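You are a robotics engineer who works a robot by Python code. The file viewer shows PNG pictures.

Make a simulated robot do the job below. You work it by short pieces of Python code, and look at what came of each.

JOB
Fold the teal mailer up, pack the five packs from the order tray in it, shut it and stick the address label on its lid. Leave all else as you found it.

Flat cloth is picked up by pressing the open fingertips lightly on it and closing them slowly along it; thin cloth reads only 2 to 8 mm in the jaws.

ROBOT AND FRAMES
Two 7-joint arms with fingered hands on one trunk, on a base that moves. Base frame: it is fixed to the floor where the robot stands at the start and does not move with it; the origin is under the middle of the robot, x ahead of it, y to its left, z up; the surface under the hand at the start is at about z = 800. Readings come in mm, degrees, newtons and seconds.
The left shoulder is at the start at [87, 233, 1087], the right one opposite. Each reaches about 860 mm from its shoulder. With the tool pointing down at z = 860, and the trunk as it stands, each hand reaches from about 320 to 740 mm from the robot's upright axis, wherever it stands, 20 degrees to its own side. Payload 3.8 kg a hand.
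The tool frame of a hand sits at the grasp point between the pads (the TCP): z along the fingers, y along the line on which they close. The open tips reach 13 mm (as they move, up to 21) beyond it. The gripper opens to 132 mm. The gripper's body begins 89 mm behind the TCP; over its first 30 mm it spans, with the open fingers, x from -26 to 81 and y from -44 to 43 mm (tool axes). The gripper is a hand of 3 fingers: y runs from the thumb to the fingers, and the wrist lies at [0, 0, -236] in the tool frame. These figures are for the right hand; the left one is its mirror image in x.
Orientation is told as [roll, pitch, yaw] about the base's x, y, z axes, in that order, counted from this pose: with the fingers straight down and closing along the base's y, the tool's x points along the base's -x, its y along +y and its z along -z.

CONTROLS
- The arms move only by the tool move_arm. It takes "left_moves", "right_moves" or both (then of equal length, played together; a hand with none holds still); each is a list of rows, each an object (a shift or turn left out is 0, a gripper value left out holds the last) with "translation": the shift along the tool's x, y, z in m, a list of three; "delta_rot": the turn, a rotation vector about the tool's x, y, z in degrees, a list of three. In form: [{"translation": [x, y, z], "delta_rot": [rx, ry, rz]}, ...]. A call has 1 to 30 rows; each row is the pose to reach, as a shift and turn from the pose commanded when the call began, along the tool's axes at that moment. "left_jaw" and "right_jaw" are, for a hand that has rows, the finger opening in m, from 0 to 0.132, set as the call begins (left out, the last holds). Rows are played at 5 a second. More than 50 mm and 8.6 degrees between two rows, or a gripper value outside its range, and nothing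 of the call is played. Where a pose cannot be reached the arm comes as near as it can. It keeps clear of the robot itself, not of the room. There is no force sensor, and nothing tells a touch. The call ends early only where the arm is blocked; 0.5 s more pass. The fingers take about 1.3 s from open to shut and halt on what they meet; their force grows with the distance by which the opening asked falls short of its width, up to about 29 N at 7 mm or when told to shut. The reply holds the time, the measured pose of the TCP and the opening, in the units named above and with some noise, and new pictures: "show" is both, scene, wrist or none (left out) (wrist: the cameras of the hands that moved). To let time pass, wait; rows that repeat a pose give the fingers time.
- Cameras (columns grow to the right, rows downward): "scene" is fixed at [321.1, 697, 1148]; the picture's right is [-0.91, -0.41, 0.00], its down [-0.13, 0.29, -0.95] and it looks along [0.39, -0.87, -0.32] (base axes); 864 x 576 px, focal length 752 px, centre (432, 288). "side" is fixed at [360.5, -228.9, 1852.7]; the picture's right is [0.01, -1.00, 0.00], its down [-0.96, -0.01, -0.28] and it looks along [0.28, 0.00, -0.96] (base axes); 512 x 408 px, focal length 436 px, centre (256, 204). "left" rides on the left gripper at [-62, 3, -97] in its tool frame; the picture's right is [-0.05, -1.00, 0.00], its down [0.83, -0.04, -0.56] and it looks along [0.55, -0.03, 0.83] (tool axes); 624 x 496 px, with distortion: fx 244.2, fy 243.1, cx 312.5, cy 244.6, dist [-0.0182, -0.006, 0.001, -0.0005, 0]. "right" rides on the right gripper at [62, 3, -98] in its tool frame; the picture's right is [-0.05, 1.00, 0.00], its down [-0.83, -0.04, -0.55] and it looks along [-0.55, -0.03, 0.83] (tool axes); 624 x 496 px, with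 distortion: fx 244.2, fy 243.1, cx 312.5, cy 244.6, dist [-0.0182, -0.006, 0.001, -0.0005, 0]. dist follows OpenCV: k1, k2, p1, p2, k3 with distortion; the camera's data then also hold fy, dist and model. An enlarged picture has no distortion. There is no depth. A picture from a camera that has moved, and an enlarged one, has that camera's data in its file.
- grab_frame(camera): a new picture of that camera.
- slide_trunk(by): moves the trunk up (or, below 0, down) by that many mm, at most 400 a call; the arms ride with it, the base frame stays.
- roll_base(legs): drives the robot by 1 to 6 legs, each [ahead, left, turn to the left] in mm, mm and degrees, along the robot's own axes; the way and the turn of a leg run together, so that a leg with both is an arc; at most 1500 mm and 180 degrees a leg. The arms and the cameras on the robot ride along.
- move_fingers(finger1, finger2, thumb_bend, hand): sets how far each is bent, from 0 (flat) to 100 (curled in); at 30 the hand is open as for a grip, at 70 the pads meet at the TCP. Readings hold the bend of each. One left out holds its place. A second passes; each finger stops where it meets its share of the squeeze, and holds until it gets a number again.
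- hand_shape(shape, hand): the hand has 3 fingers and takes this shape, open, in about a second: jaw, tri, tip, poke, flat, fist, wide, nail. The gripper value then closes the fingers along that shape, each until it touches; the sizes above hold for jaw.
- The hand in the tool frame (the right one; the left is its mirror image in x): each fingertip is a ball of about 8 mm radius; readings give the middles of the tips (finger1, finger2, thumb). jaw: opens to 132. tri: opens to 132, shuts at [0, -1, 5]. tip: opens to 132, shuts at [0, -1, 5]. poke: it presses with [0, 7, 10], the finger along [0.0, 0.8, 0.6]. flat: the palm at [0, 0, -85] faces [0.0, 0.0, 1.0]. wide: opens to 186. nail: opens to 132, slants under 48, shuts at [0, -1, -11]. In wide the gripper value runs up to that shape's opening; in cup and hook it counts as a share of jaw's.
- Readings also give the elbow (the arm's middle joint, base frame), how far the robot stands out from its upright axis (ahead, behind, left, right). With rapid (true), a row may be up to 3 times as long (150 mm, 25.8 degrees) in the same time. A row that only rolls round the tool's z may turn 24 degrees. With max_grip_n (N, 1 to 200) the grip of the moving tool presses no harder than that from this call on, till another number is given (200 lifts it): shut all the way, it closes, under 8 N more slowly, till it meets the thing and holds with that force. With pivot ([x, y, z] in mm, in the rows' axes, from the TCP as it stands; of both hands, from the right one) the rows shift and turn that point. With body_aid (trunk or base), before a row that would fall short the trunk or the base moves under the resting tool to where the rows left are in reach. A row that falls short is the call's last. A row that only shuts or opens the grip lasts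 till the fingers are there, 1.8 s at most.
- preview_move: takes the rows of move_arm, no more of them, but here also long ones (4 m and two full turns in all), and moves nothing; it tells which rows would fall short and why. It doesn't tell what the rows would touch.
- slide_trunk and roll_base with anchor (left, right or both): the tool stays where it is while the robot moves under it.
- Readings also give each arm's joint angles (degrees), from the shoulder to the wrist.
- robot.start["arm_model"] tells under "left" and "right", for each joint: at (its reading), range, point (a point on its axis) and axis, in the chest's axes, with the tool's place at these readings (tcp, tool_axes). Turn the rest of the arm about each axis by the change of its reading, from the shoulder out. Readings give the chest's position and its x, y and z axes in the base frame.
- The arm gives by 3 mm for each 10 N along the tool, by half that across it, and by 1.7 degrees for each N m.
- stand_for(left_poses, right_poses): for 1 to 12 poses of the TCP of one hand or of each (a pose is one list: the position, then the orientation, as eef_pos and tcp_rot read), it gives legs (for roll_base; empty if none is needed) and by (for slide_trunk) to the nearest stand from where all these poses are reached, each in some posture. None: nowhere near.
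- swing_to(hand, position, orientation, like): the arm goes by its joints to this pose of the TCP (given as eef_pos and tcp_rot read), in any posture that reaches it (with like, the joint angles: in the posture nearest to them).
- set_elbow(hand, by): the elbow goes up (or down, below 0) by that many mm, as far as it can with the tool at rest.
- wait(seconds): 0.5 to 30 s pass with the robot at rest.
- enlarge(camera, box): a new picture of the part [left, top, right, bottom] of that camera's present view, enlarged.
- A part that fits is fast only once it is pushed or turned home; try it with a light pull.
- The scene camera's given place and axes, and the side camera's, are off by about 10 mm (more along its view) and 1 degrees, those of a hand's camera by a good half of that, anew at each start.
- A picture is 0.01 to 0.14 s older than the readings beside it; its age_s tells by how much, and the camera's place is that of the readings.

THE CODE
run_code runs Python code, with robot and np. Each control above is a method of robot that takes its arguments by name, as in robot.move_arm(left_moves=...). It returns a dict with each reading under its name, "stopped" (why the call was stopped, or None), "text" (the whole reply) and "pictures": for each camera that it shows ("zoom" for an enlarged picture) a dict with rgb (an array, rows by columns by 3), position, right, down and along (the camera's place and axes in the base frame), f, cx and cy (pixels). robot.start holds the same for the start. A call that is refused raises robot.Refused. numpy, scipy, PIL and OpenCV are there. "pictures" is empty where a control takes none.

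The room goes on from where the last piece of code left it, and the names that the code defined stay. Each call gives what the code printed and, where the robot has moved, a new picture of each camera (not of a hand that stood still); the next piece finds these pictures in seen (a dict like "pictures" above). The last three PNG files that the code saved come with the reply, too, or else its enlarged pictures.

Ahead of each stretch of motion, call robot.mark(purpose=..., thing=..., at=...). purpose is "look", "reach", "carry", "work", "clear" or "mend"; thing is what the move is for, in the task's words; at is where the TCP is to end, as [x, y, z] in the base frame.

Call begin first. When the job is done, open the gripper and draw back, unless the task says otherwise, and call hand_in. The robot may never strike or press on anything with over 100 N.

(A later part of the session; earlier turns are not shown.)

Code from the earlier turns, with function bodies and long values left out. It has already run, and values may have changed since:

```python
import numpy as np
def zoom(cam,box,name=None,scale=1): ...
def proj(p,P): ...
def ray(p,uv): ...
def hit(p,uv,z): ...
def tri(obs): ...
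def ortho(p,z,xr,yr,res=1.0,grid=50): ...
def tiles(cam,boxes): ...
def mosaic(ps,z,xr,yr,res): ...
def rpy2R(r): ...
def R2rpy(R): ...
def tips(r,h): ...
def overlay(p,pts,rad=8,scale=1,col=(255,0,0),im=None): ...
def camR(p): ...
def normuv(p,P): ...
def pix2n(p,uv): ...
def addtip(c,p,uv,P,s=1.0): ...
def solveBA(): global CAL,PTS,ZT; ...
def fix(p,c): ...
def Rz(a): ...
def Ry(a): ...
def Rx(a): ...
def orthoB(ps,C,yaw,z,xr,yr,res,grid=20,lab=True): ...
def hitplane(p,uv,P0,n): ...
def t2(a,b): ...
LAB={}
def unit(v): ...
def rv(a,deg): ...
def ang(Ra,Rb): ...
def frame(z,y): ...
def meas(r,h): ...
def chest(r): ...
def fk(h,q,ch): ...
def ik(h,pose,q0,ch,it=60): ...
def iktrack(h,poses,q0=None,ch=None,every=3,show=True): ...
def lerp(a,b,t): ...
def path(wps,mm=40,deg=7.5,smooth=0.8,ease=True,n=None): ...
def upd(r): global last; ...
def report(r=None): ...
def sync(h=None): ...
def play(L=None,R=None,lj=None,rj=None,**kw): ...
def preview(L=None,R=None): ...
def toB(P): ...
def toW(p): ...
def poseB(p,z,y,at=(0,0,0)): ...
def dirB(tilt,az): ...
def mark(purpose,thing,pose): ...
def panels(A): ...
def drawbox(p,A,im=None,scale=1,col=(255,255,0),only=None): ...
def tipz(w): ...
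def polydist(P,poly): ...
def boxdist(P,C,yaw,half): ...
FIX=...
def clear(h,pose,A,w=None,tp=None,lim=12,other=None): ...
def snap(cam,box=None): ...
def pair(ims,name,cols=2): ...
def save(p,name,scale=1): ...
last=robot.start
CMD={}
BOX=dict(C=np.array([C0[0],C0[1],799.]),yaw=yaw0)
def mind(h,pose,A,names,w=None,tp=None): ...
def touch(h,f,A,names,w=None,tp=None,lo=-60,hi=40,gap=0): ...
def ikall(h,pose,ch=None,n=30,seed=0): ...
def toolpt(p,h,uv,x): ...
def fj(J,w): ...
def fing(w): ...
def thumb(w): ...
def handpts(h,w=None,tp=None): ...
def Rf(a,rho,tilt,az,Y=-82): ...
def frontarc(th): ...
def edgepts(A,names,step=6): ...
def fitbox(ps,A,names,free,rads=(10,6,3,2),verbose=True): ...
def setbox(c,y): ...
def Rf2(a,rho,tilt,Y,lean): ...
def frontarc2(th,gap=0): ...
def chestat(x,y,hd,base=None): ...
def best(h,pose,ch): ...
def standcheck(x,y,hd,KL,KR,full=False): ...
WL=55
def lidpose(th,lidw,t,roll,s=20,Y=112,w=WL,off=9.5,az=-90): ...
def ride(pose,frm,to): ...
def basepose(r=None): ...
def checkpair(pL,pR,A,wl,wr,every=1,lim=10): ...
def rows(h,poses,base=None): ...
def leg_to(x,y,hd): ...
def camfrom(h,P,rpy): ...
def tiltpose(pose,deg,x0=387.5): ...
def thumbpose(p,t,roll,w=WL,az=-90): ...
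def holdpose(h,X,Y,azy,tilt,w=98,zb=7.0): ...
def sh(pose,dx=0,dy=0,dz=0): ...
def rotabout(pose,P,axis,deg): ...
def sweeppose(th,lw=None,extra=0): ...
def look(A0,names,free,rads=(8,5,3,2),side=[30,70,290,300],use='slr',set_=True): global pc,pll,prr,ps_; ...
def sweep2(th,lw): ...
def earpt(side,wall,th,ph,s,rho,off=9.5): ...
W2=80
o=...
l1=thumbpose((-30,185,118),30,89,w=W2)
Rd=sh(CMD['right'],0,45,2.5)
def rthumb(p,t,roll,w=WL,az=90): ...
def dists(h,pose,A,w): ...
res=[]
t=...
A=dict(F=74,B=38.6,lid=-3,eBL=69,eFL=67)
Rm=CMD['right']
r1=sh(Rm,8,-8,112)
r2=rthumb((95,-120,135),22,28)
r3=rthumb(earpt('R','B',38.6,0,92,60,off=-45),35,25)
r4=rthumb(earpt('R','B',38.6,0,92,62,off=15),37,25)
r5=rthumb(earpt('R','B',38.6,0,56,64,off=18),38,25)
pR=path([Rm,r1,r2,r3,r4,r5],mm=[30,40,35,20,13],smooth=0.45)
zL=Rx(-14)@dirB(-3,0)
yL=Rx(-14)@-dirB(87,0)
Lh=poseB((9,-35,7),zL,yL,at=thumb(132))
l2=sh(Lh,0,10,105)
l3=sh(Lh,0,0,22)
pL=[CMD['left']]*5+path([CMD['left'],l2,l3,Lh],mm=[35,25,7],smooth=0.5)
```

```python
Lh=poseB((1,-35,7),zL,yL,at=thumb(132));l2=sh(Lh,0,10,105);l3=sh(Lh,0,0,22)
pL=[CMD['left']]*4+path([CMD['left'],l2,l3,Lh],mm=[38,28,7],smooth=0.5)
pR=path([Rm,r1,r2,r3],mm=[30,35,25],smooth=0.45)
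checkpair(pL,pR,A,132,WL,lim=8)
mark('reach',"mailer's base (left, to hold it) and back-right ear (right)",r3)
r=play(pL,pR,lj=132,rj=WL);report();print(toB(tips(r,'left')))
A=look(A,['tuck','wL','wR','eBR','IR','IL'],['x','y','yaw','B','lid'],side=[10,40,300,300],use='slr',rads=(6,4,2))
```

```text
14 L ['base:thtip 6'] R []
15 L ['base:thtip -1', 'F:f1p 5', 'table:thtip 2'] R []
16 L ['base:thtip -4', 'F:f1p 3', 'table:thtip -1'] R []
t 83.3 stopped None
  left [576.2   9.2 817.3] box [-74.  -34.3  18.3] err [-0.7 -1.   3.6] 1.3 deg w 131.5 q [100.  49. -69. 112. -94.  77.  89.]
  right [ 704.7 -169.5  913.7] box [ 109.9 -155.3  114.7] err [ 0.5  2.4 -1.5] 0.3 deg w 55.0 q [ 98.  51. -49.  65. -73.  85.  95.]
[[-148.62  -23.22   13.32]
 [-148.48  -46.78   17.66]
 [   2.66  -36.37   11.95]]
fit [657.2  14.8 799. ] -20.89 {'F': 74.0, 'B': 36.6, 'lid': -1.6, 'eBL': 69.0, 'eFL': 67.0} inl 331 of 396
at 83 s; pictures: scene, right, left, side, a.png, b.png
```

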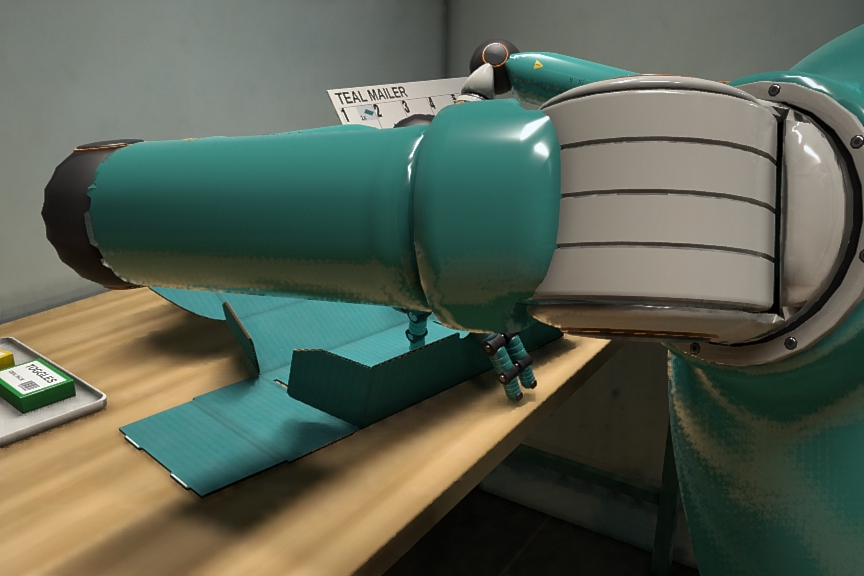

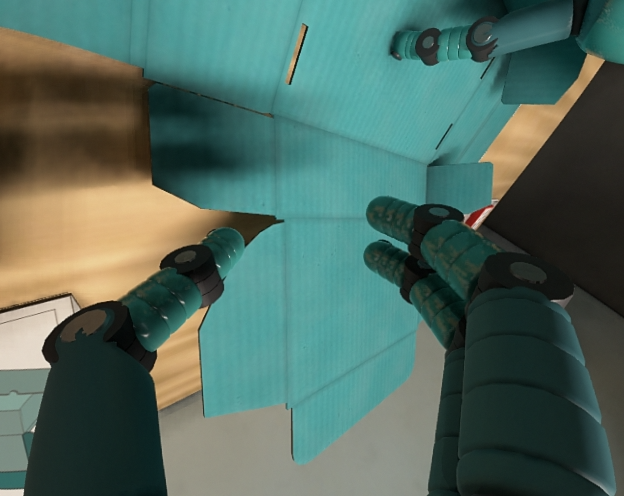

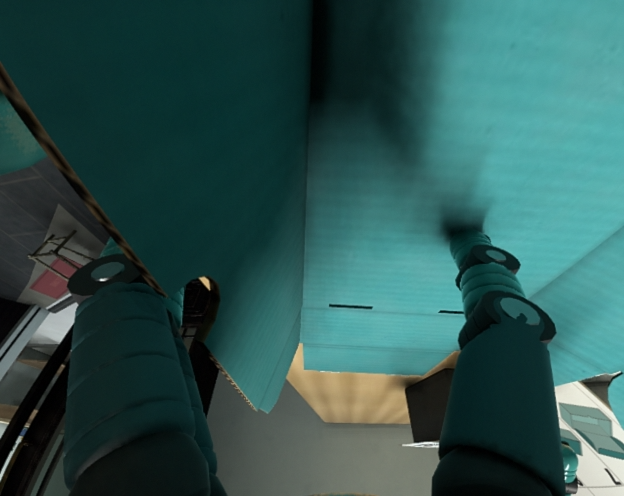

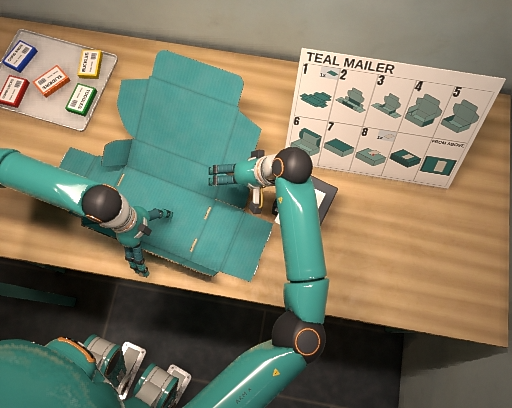

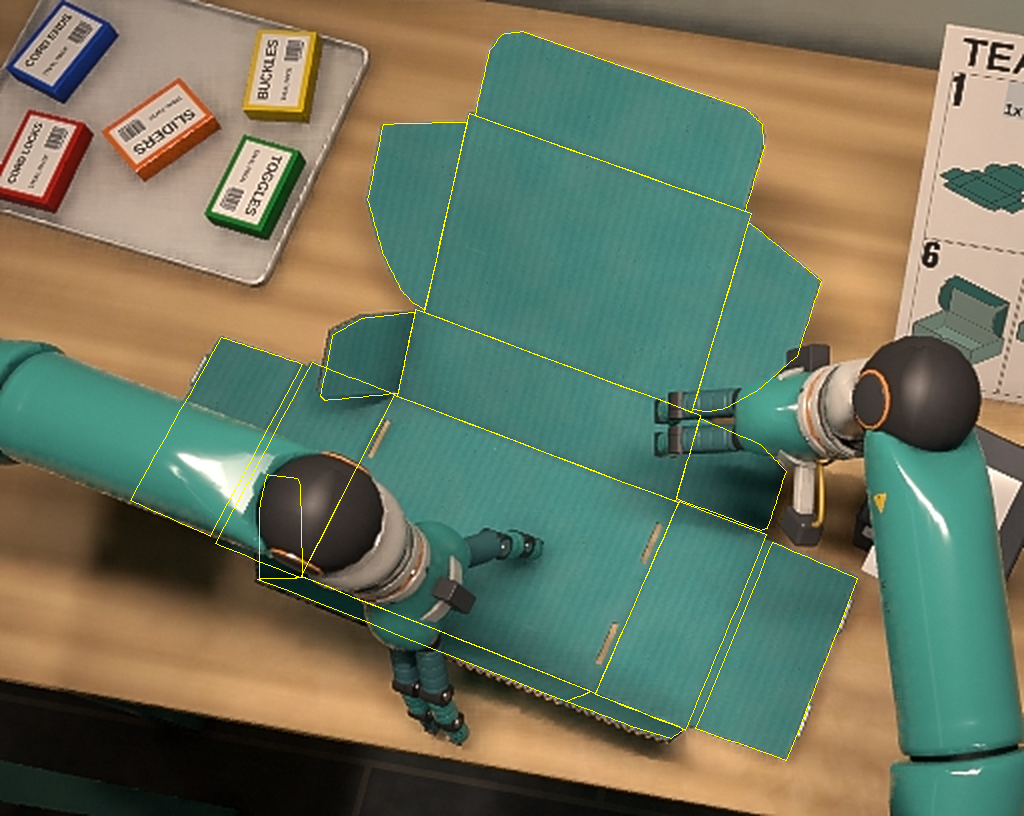

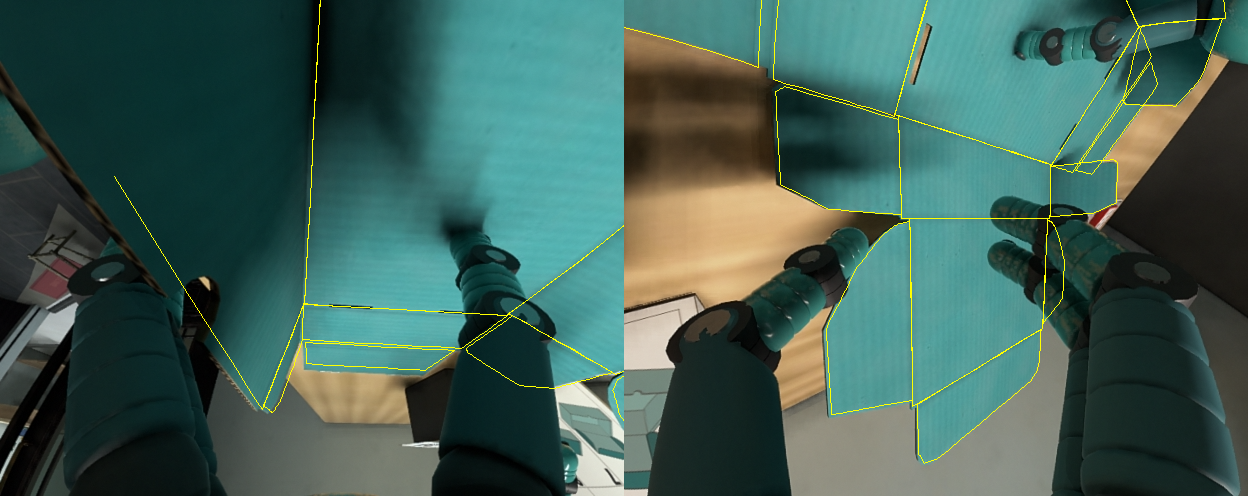

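```python
A=dict(F=72,B=36.6,lid=-2,eBL=69,eFL=67);Lm=meas(last,'left')
r4=rthumb(earpt('R','B',36.6,0,92,62,off=15),37,25)
r5=rthumb(earpt('R','B',36.6,0,56,64,off=18),38,25)
pA=path([CMD['right'],r4,r5],mm=[18,13],smooth=0.4)
checkpair(None,pA,A,132,WL,lim=8)
seq=[]
for ph,th,s,t in[(0,38,52,39),(20,46,48,42),(40,52,46,46),(65,50,44,50),(90,44,44,52),(112,39,44,52),(134,35,44,52)]:
    rho=np.interp(ph,[0,135],[62,54]);p=rthumb(earpt('R','B',th,ph,s,rho,off=10),t,np.interp(ph,[0,65],[25,33]));seq.append(p)
    print(ph,toB(p[0]+p[1]@thumb(WL)),clear('right',p,dict(A,B=th,eBR=ph),WL,other=(Lm,132)))
pB=path([r5]+seq,mm=12,smooth=0.5)
Lh2=sh(CMD['left'],0,0,-2)
t=preview([Lh2],pA+pB)
if 'short' not in t:
    mark('reach',"mailer's back-right ear",r5)
    r=play([Lh2],pA);report();print(toB(tips(r,'right')))
    mark('work',"mailer's back-right ear",seq[-1])
    r=play(None,pB);report()
    A=look(dict(A,B=35),['tuck','wL','wR','IR','IL'],['x','y','yaw','B','lid'],side=[10,40,300,300],use='slr',rads=(12,6,4,2))
    A2=look(dict(A,eBR=132),['eBR'],['eBR'],side=[10,40,300,300],use='slr',rads=(8,4,2),set_=False)
```

```text
3 L [] R ['printer:thp 32']
4 L [] R ['printer:thp 31']
5 L [] R ['printer:thp 28']
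6 L [] R ['eBR:thd 4', 'printer:thp 25']
7 L [] R ['eBR:thm 1', 'printer:thp 23']
0 [ 129.13 -185.     25.63] ['eBR:thd -7', 'printer:thp 24']
20 [ 107.14 -183.57   43.95] ['eBR:thm -2', 'printer:thp 24']
40 [  86.15 -175.11   56.63] ['eBR:thtip 1', 'printer:thp 31']
65 [  73.15 -156.64   66.36] ['eBR:thtip 1']
90 [  74.29 -133.     72.83] ['eBR:thtip 0']
112 [  81.53 -111.53   71.99] ['eBR:thtip 1']
134 [ 91.75 -92.64  64.28] ['eBR:thnail -1']
every row is in reach
left fingertips at the last pose, as now bent (base frame): [[511.0, 47.0, 807.0], [503.0, 25.0, 812.0], [646.0, -19.0, 803.0]]
right fingertips at the last pose, as now bent (base frame): [[676.0, -54.0, 904.0], [698.0, -54.0, 914.0], [710.0, -103.0, 862.0]]
t 85.4 stopped None
  left [576.5   9.1 816.8] box [-73.4 -34.1  17.8] err [-0.4 -1.1  5.1] 1.9 deg w 131.9 q [100.  49. -69. 113. -95.  77.  89.]
  right [ 712.9 -180.7  841. ] box [ 121.7 -162.7   42. ] err [-0.3  0.3 -1.8] 0.4 deg w 55.0 q [ 92.  48. -50.  59. -73.  80.  86.]
[[  96.5  -139.8    53.63]
 [ 118.04 -130.19   60.45]
 [ 136.57 -186.78   18.71]]
t 89.0 stopped None
  left [576.1   9.3 816.4] box [-73.8 -34.   17.4] err [-0.8 -0.9  4.7] 1.9 deg w 131.9 q [100.  49. -69. 113. -95.  77.  89.]
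  right [696.9 -80.4 890.2] box [ 71.  -74.7  91.2] err [-0.   1.8  0.4] 0.4 deg w 54.9 q [ 86.  50. -44.  79. -68.  70.  90.]
fit [657.7  15.6 799. ] -20.99 {'F': 72.0, 'B': 39.1, 'lid': -2.0, 'eBL': 69.0, 'eFL': 67.0} inl 292 of 315
fit [657.7  15.6 799. ] -20.99 {'F': 72.0, 'B': 39.1, 'lid': -2.0, 'eBL': 69.0, 'eFL': 67.0, 'eBR': 136.7} inl 27 of 40
at 89 s; pictures: scene, right, side, a.png, b.png
```

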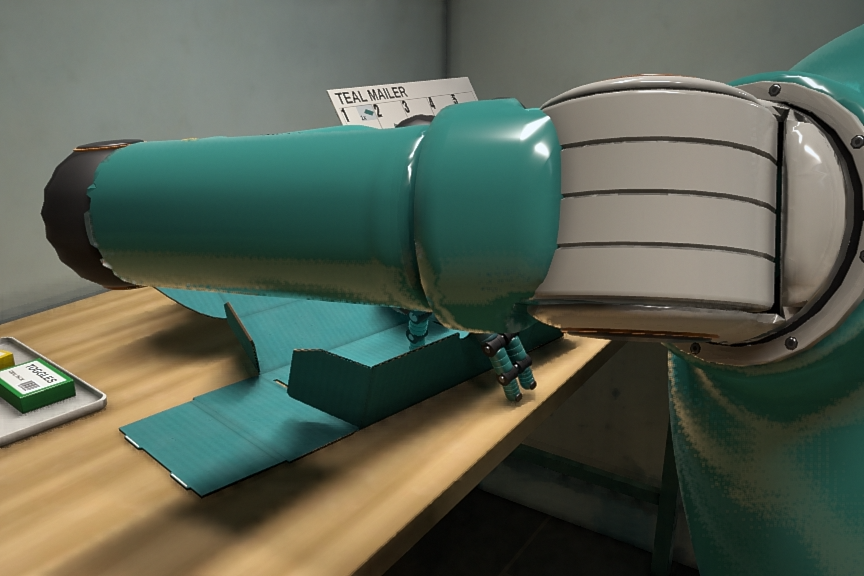

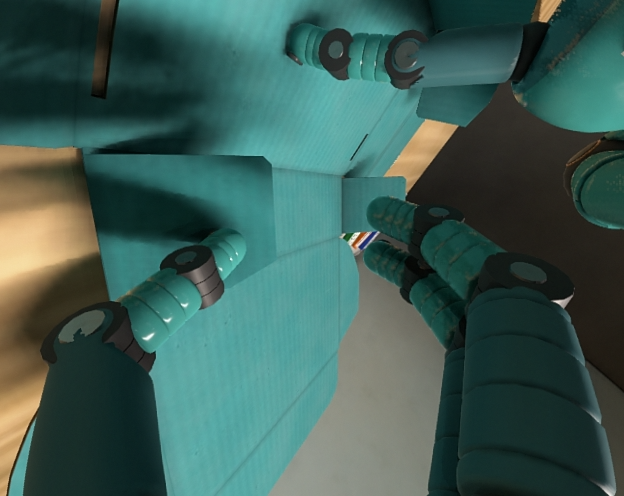

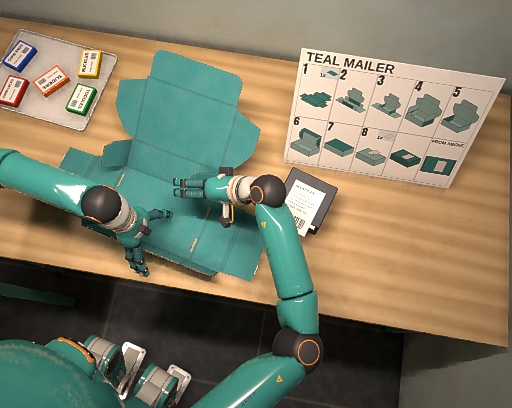

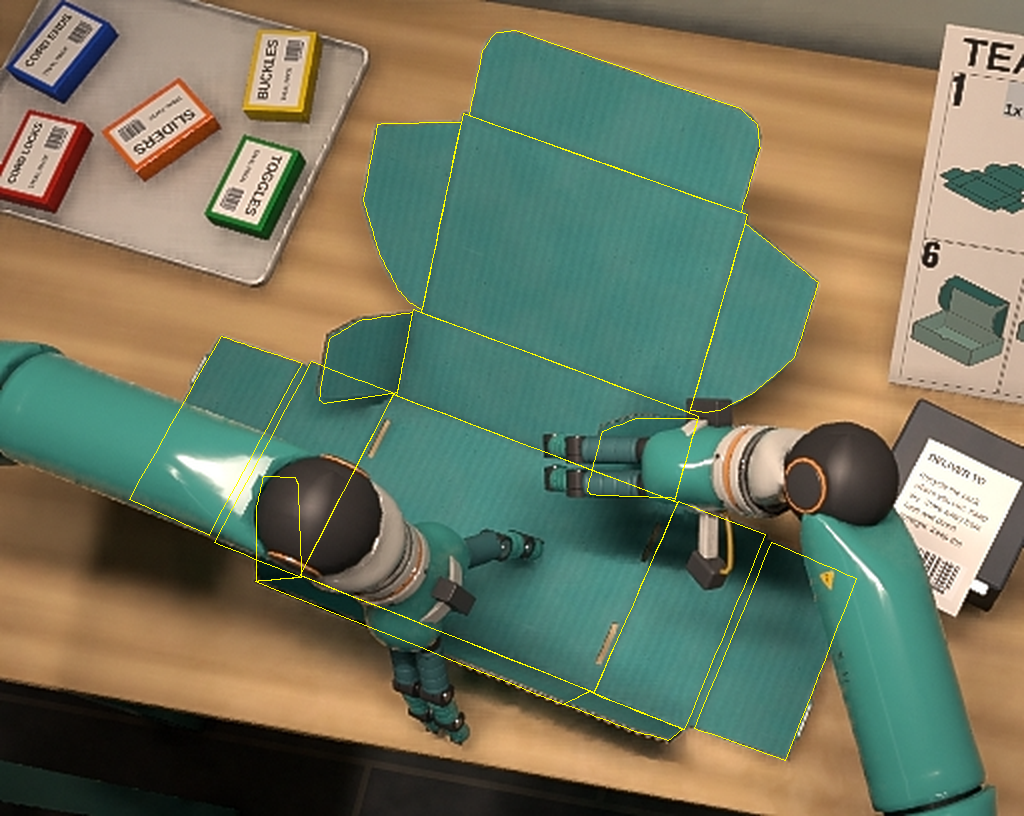

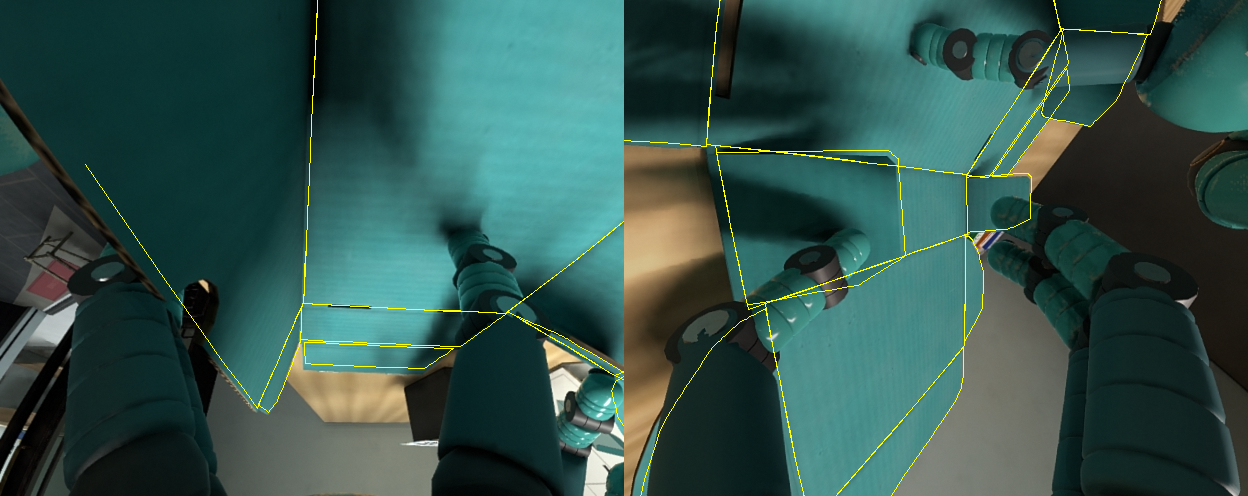

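```python
A=dict(F=72,B=38,lid=-2,eBL=69,eFL=67,eBR=70);Lm=meas(last,'left')
out=[rthumb(earpt('R','B',th,ph,42,rho,off=10),t,33) for ph,th,rho,t in[(110,39,56,52),(85,39,58,50),(62,39,66,48)]]
fe=[]
for ph,th in[(0,72),(20,79),(40,82),(65,79),(90,75),(112,72),(133,70)]:
    rho=np.interp(ph,[0,135],[62,55]);p=rthumb(earpt('R','F',th,ph,48,rho,off=10),np.interp(ph,[0,128],[45,44]),88,w=W2);fe.append(p)
    print(ph,toB(p[0]+p[1]@thumb(W2)),clear('right',p,dict(A,F=th,eFR=ph),W2,other=(Lm,132)))
f0=rthumb(earpt('R','F',72,0,50,66,off=12),45,88,w=W2)
f1=rthumb((-108,-224,58),45,86,w=W2);f2=rthumb((-50,-226,70),45,70,w=W2);f3=rthumb((30,-195,82),46,46,w=W2)
pA=path([CMD['right']]+out+[f3,f2,f1,f0],mm=[16,18,20,30,35,28,16],smooth=0.5)
print(len(pA));checkpair(None,pA[5:],A,132,WL,lim=8)
pB=path([f0]+fe[1:],mm=13,smooth=0.5)
t=preview(None,pA+pB)
if 'short' not in t and not any(clear('right',p,A,WL,lim=2) and 'label' in str(clear('right',p,A,WL,lim=8)) for p in pA):
    mark('reach',"mailer's front-right ear",f0)
    r=play(None,pA);report();print(toB(tips(r,'right')))
    mark('work',"mailer's front-right ear",fe[-1])
    r=play(None,pB,rj=W2);report()
    A=look(A,['tuck','wL','wR','IR','IL'],['x','y','yaw','B','lid'],side=[10,40,300,300],use='slr',rads=(12,6,4,2))
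    A2=look(dict(A,eFR=132),['eBR','eFR','F'],['eBR','eFR','F'],side=[10,40,300,300],use='slr',rads=(8,4,2),set_=False)
```

```text
0 [-106.34 -185.     44.06] ['eFR:thm -7']
20 [ -79.92 -183.71   50.8 ] ['eFR:thm -1']
40 [ -58.12 -175.33   53.33] ['eFR:thnail -1']
65 [ -43.15 -156.84   57.95] ['eFR:thnail 0']
90 [ -39.04 -133.     62.7 ] ['eFR:thtip 0']
112 [ -43.72 -111.22   64.41] ['eFR:thtip 1']
133 [-54.14 -92.73  62.72] ['eFR:thtip 1', 'other:f2tip 30']
16
10 L [] R ['eFR:thm 6']
every row is in reach
right fingertips at the last pose, as now bent (base frame): [[492.0, -26.0, 853.0], [499.0, -10.0, 870.0], [561.0, -45.0, 861.0]]
t 92.8 stopped None
  left [576.2   9.2 816.3] box [-73.8 -35.2  17.3] err [-0.7 -1.   4.6] 1.9 deg w 131.7 q [100.  49. -69. 113. -95.  77.  89.]
  right [ 441.4 -103.9  846.5] box [-159.2 -189.    47.5] err [-0.   1.5 -1.8] 0.3 deg w 55.3 q [ 42.  85. -21. 130. -66.  56.  40.]
[[-193.1  -193.34   36.15]
 [-193.83 -175.68   53.19]
 [-122.25 -186.62   43.73]]
t 95.7 stopped None
  left [576.5   9.9 816.1] box [-73.8 -34.4  17.1] err [-0.4 -0.3  4.4] 2.0 deg w 132.0 q [100.  49. -69. 113. -95.  77.  89.]
  right [528.3 -34.1 864.6] box [-103.   -92.8   65.6] err [ 1.3  1.  -1.1] 0.3 deg w 80.1 q [ 68.  66. -36. 124. -81.  63.  61.]
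fit [657.4  14.2 799. ] -20.65 {'F': 72.0, 'B': 39.7, 'lid': -3.3, 'eBL': 69.0, 'eFL': 67.0, 'eBR': 70.0} inl 219 of 231
fit [657.4  14.2 799. ] -20.65 {'F': 74.4, 'B': 39.7, 'lid': -3.3, 'eBL': 69.0, 'eFL': 67.0, 'eBR': 73.0, 'eFR': 136.3} inl 142 of 199
at 96 s; pictures: scene, right, side, a.png, b.png
```

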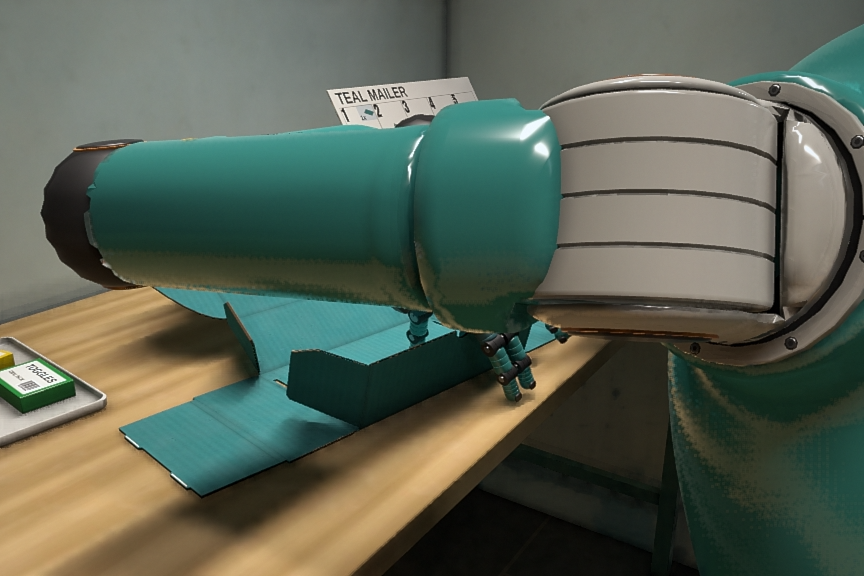

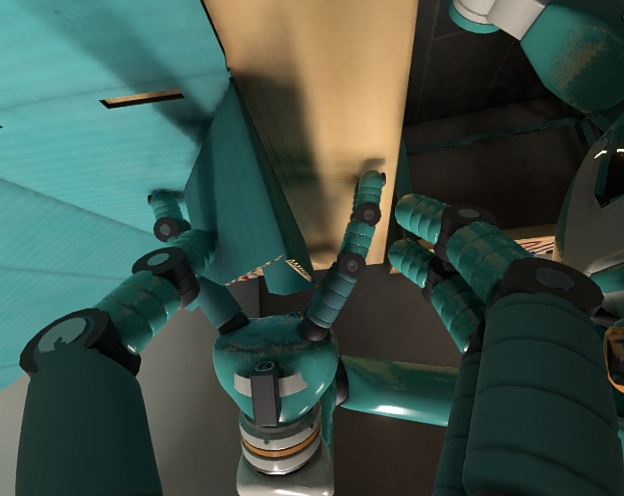

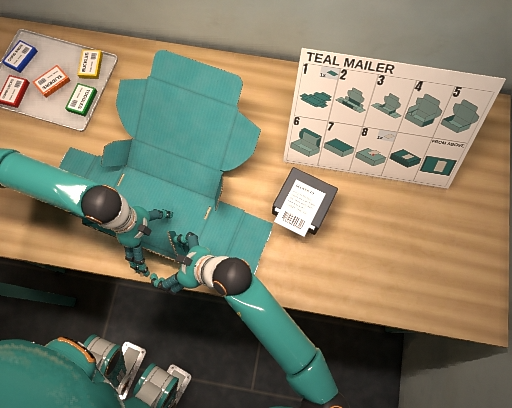

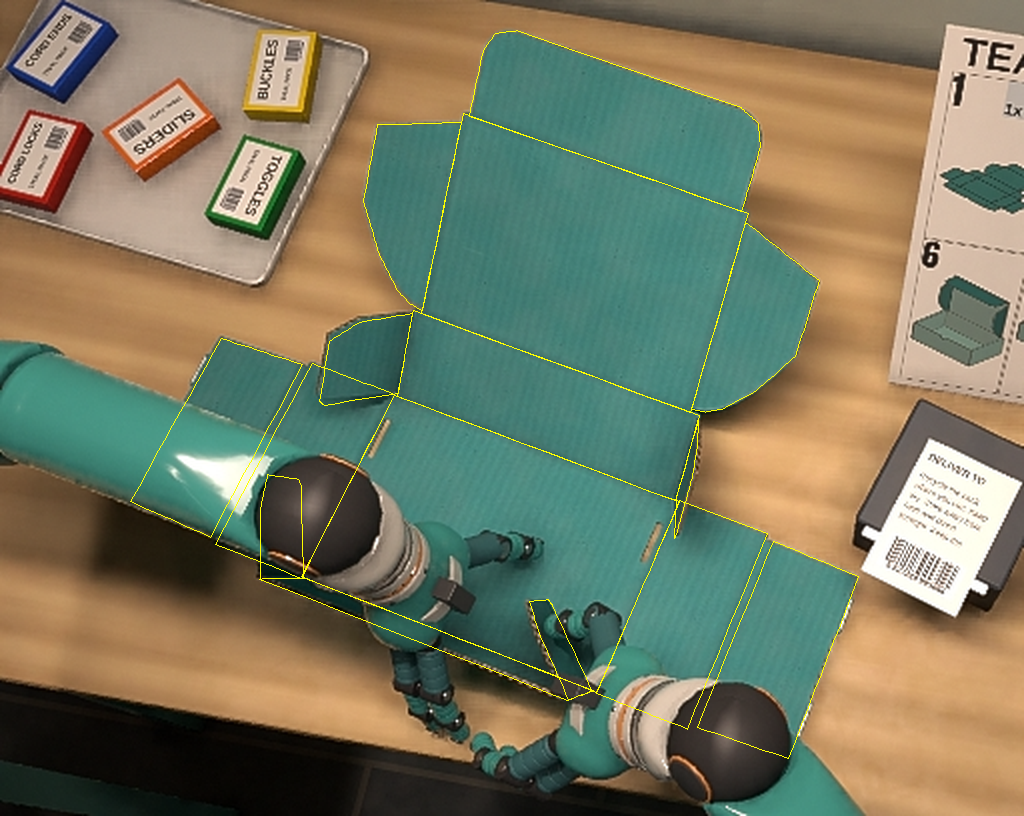

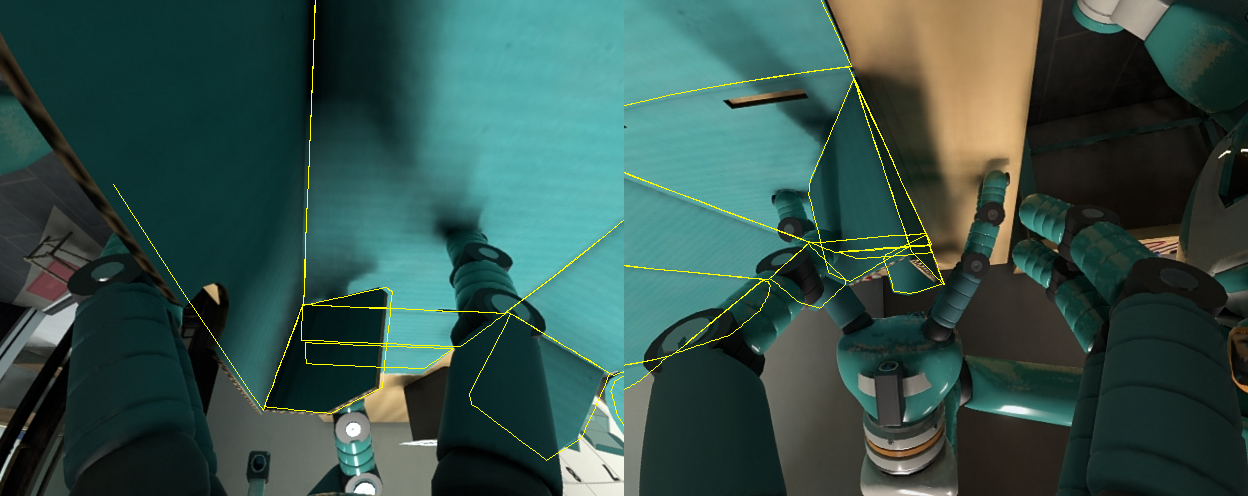

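```python
A=dict(F=74,B=39.5,lid=-3,eBL=69,eFL=67,eBR=73,eFR=72)
def flappt(sg,a,d,X,off=9.5):
    c,s=np.cos(np.radians(a)),np.sin(np.radians(a));return np.array([X,sg*(126+d*c+off*s),1.5+d*s-off*c])
def wallpinch(Y,lean,th=74,rho=46):
    c,s=np.cos(np.radians(th)),np.sin(np.radians(th));n=np.array([s,0,c])
    z=rv(n,lean)@np.array([c,0,-s]);return poseB((-82.5-rho*c,Y,1.5+rho*s),z,-n,at=(0,0,3))
Lp=wallpinch(-35,-14);print(toB(Lp[0]-236*Lp[1][:,2]))
Lup=tiltpose(Lp,14,83)
o=[rthumb(earpt('R','F',th,ph,s,rho,off=10),t,88,w=W2) for ph,th,s,rho,t in[(108,73,48,58,44),(85,74,50,62,44),(62,74,52,68,45)]]
q1=rthumb((-48,-240,78),48,55,w=WL);q2=rthumb((-52,-305,45),54,18,w=WL);q3=rthumb((-52,-302,17),55,14,w=WL);q4=rthumb((-52,-264,16),55,14,w=WL)
pR=path([CMD['right']]+o+[q1,q2,q3],mm=[16,18,20,30,30,16],smooth=0.5)
pL=[CMD['left']]*5+path([CMD['left'],sh(CMD['left'],-3,0,16),Lp],mm=10,deg=4)
checkpair(pL[6:],pR[6:],A,132,WL,lim=6)
Aup=dict(A,tilt=-14,tiltx=83)
print('up',clear('right',q3,Aup,WL),clear('right',q4,Aup,WL))
fl=[]
for a in(12,25,40,55,70,86):
    p=rthumb(flappt(-1,a,138,np.interp(a,[12,60],[-52,-40])),np.interp(a,[12,86],[56,12]),np.interp(a,[12,60],[12,8]));fl.append(p)
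    print(a,clear('right',p,dict(A,SR=a),WL,other=(Lp,0)))
iktrack('right',pR+[q4]+fl,every=6);preview(pL+[Lup,Lp],pR+[q4]+fl)
```

```text
[-159.1    22.82  268.64]
up ['table:thnail 6'] ['IR:thm -1', 'table:thnail 5']
12 ['IR:thm -4', 'table:thnail 10']
25 ['IR:thm -3']
40 ['IR:thm -1']
55 ['IR:thtip 0']
70 ['IR:thtip 0']
86 ['IR:thtip 0']
r 0 [ 68.  66. -36. 123. -79.  64.  59.] err 0.0 elbow [ 225. -359.  980.] wrist [ 470. -196. 1036.]
r 6 [ 59.  79. -29. 115. -61.  66.  52.] err 0.0 elbow [ 162. -376. 1017.] wrist [ 449. -296. 1044.]
r 12 [ 56.  85. -31. 101. -44.  69.  73.] err 0.0 elbow [ 137. -379. 1043.] wrist [ 435. -387. 1027.]
r 18 [ 58.  82. -37.  99. -43.  65.  87.] err 0.0 elbow [ 149. -377. 1024.] wrist [ 446. -378.  984.]
r 23 [119.  62. -73. 107. -72.  82. 150.] err 0.1 elbow [ 336. -317. 1155.] wrist [ 559. -119. 1180.]
every row is in reach
left fingertips at the last pose, as now bent (base frame): [[494.0, 50.0, 819.0], [484.0, 28.0, 824.0], [623.0, -11.0, 863.0]]
right fingertips at the last pose, as now bent (base frame): [[575.0, -23.0, 952.0], [598.0, -28.0, 953.0], [566.0, -118.0, 933.0]]
at 96 s; pictures: scene, side
```

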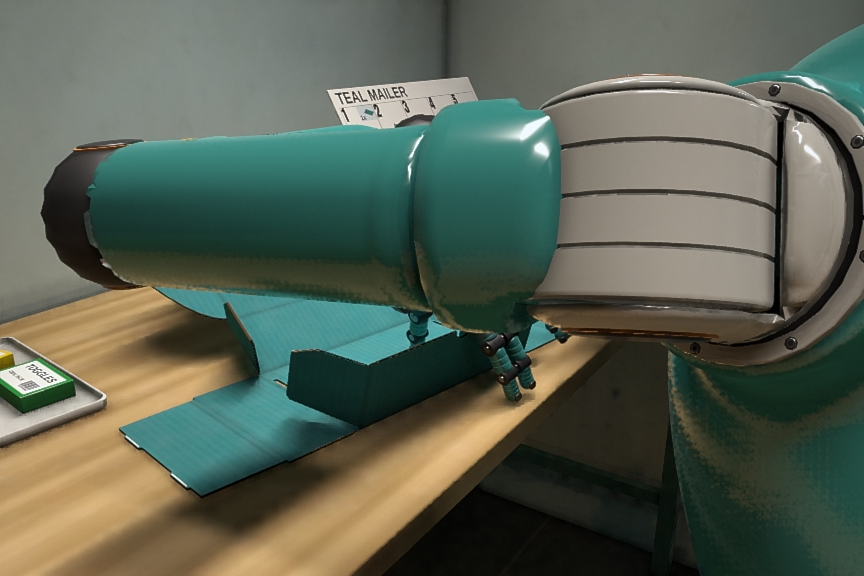

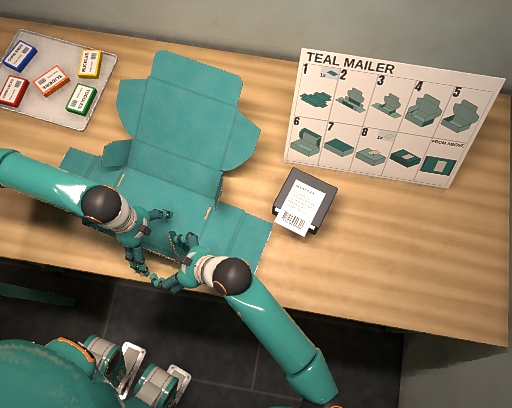

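```python
pR=path([CMD['right']]+o+[q1,q2],mm=[16,18,20,30,30],smooth=0.5)
checkpair(pL[6:],pR[6:],A,132,W2,lim=6)
mark('reach',"mailer's right side flap (right) and front wall (left)",q2)
r=play(pL,pR);report()
Lup=tiltpose(Lp,16,83)
mark('work',"mailer (lift its front to get under the right flap)",Lup)
pL2=[Lp]*7+path([Lp,Lup],mm=12)
r=play(pL2,path([q2,q3],mm=10),lj=0,rj=WL);report()
A1=look(dict(A,tilt=-16,tiltx=83),['tuck','wL','wR','IR','IL'],['x','y','yaw','tilt','B'],side=[10,40,300,300],use='slr',rads=(12,6,4,2),set_=False)
```

```text
t 99.8 stopped None
  left [553.6  15.8 847.6] box [-97.7 -35.1  48.6] err [-1.9 -0.2  0.1] 0.2 deg w 132.0 q [ 106.   48.  -72.  130. -112.   82.  109.]
  right [ 496.4 -231.1  873.6] box [ -64.2 -286.4   74.6] err [-0.4  1.2 -0.9] 0.3 deg w 80.0 q [ 53.  85. -29.  97. -42.  71.  81.]
t 102.9 stopped None
  left [573.8   7.5 894.5] box [-75.9 -35.8  95.5] err [-0.7 -1.3 -0.5] 0.2 deg w 63.8 q [109.  50. -65. 114. -87.  82.  93.]
  right [ 500.4 -230.9  847.2] box [ -60.5 -284.8   48.2] err [ 0.3 -0.5 -0.2] 0.4 deg w 54.7 q [ 52.  82. -31.  96. -43.  70.  82.]
fit [658.2  13.5 799. ] -20.73 {'F': 74.0, 'B': 34.2, 'lid': -3.0, 'eBL': 69.0, 'eFL': 67.0, 'eBR': 73.0, 'eFR': 72.0, 'tilt': -9.9, 'tiltx': 83.0} inl 168 of 206
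at 105 s; pictures: scene, right, left, side, a.png, b.png
```

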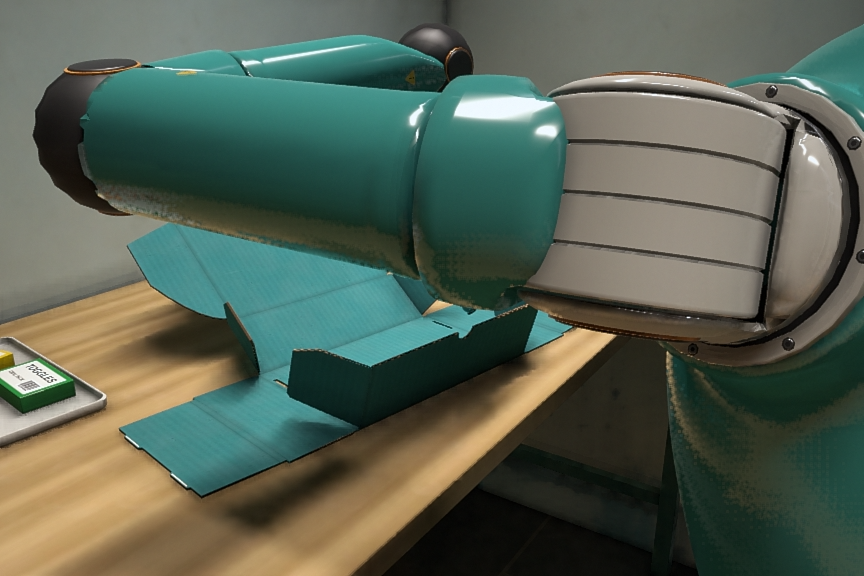

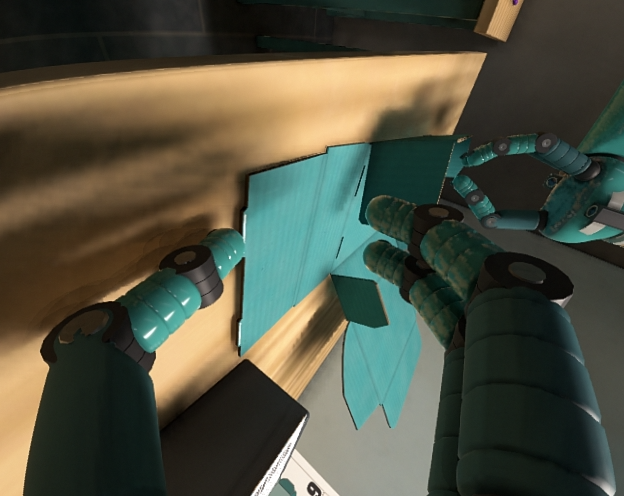

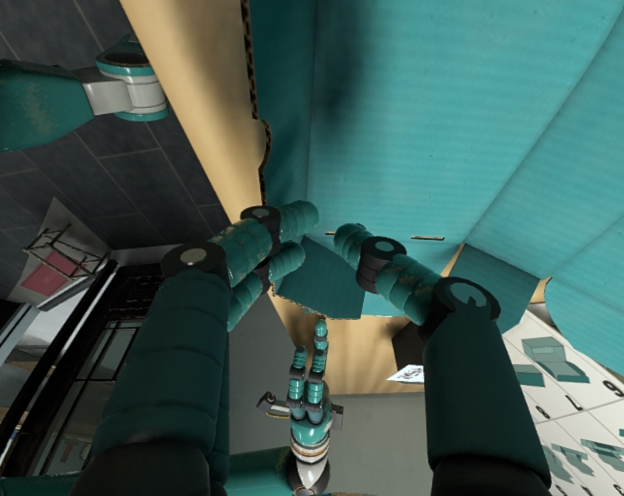

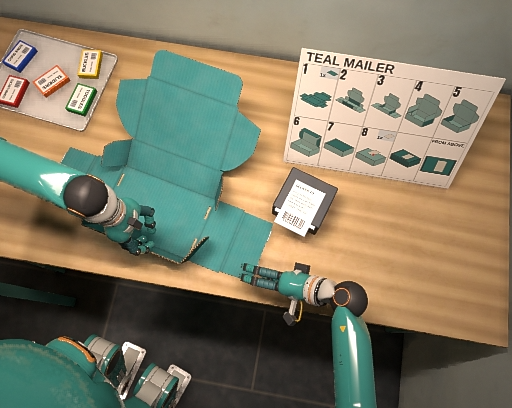

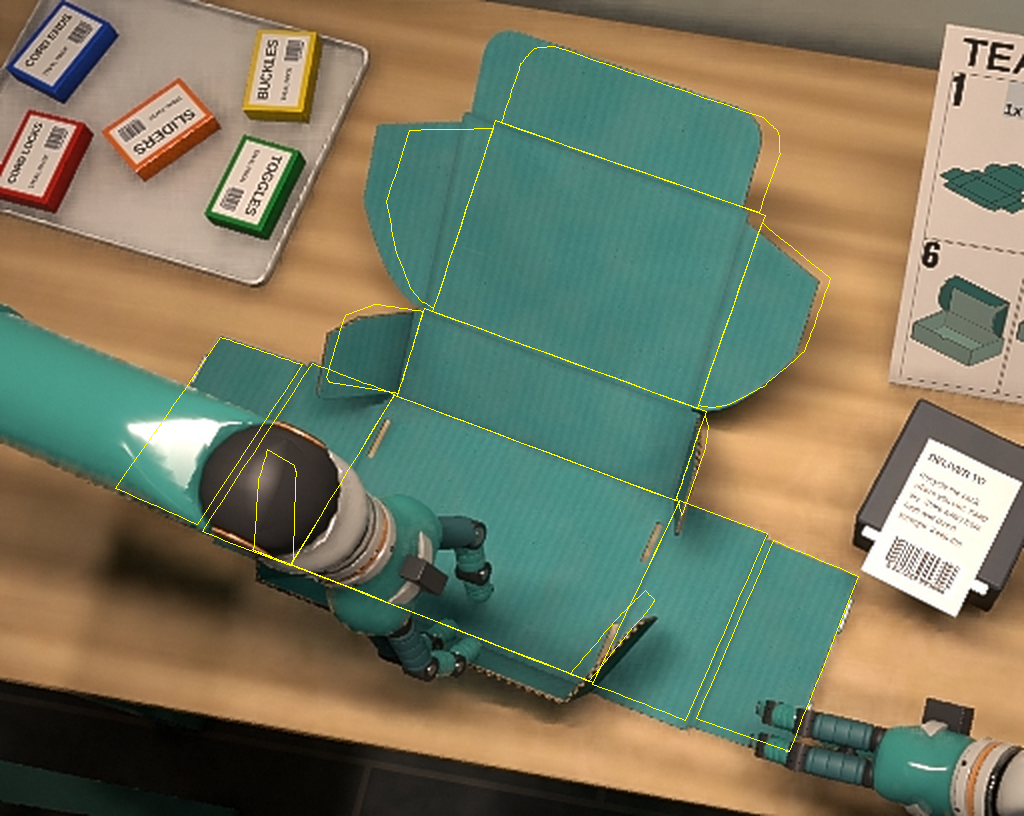

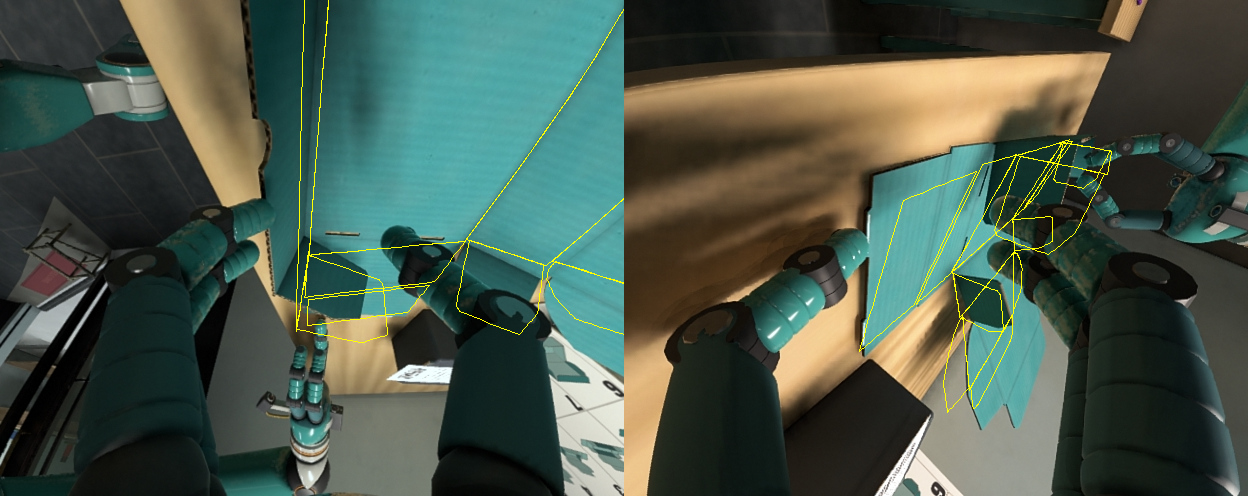

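```python
A=look(A,['tuck','wL','wR','IR','IL','F'],['x','y','yaw','B','F'],side=[10,40,300,300],use='slr',rads=(6,4,2))
Lp=wallpinch(-35,-14,th=A['F']);Lup=tiltpose(Lp,16,83)
mark('mend',"mailer's front wall (grip it again)",Lp)
pL=[CMD['left']]+path([CMD['left'],sh(Lp,-8,0,42),Lp],mm=[12,14],smooth=0.4)
checkpair(pL,None,A,36,WL,lim=5)
r=play(pL,None,lj=36,max_grip_n=200);report()
r=play([Lp],None,lj=0);report()
```

```text
fit [657.7  14.6 799. ] -20.89 {'F': 74.8, 'B': 39.8, 'lid': -3.0, 'eBL': 69.0, 'eFL': 67.0, 'eBR': 73.0, 'eFR': 72.0} inl 394 of 434
0 L ['F:f1nail 3'] R []
1 L ['F:f1tip 3'] R []
t 107.3 stopped None
  left [556.3  16.6 847.2] box [-95.4 -34.3  48.2] err [-0.1  0.  -0.5] 0.3 deg w 33.2 q [ 107.   50.  -73.  129. -110.   80.  108.]
  right [ 500.3 -229.3  845.8] box [ -60.1 -284.    46.8] err [ 0.2  1.1 -1.6] 0.4 deg w 54.7 q [ 52.  82. -31.  96. -43.  70.  82.]
t 109.2 stopped None
  left [556.2  16.5 847.4] box [-95.5 -34.4  48.4] err [-0.2 -0.1 -0.3] 0.3 deg w 0.2 q [ 107.   50.  -73.  129. -110.   80.  108.]
  right [ 500.3 -229.3  845.8] box [ -60.1 -284.    46.8] err [ 0.2  1.1 -1.6] 0.4 deg w 54.7 q [ 52.  82. -31.  96. -43.  70.  82.]
at 109 s; pictures: scene, left, side, a.png, b.png
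```

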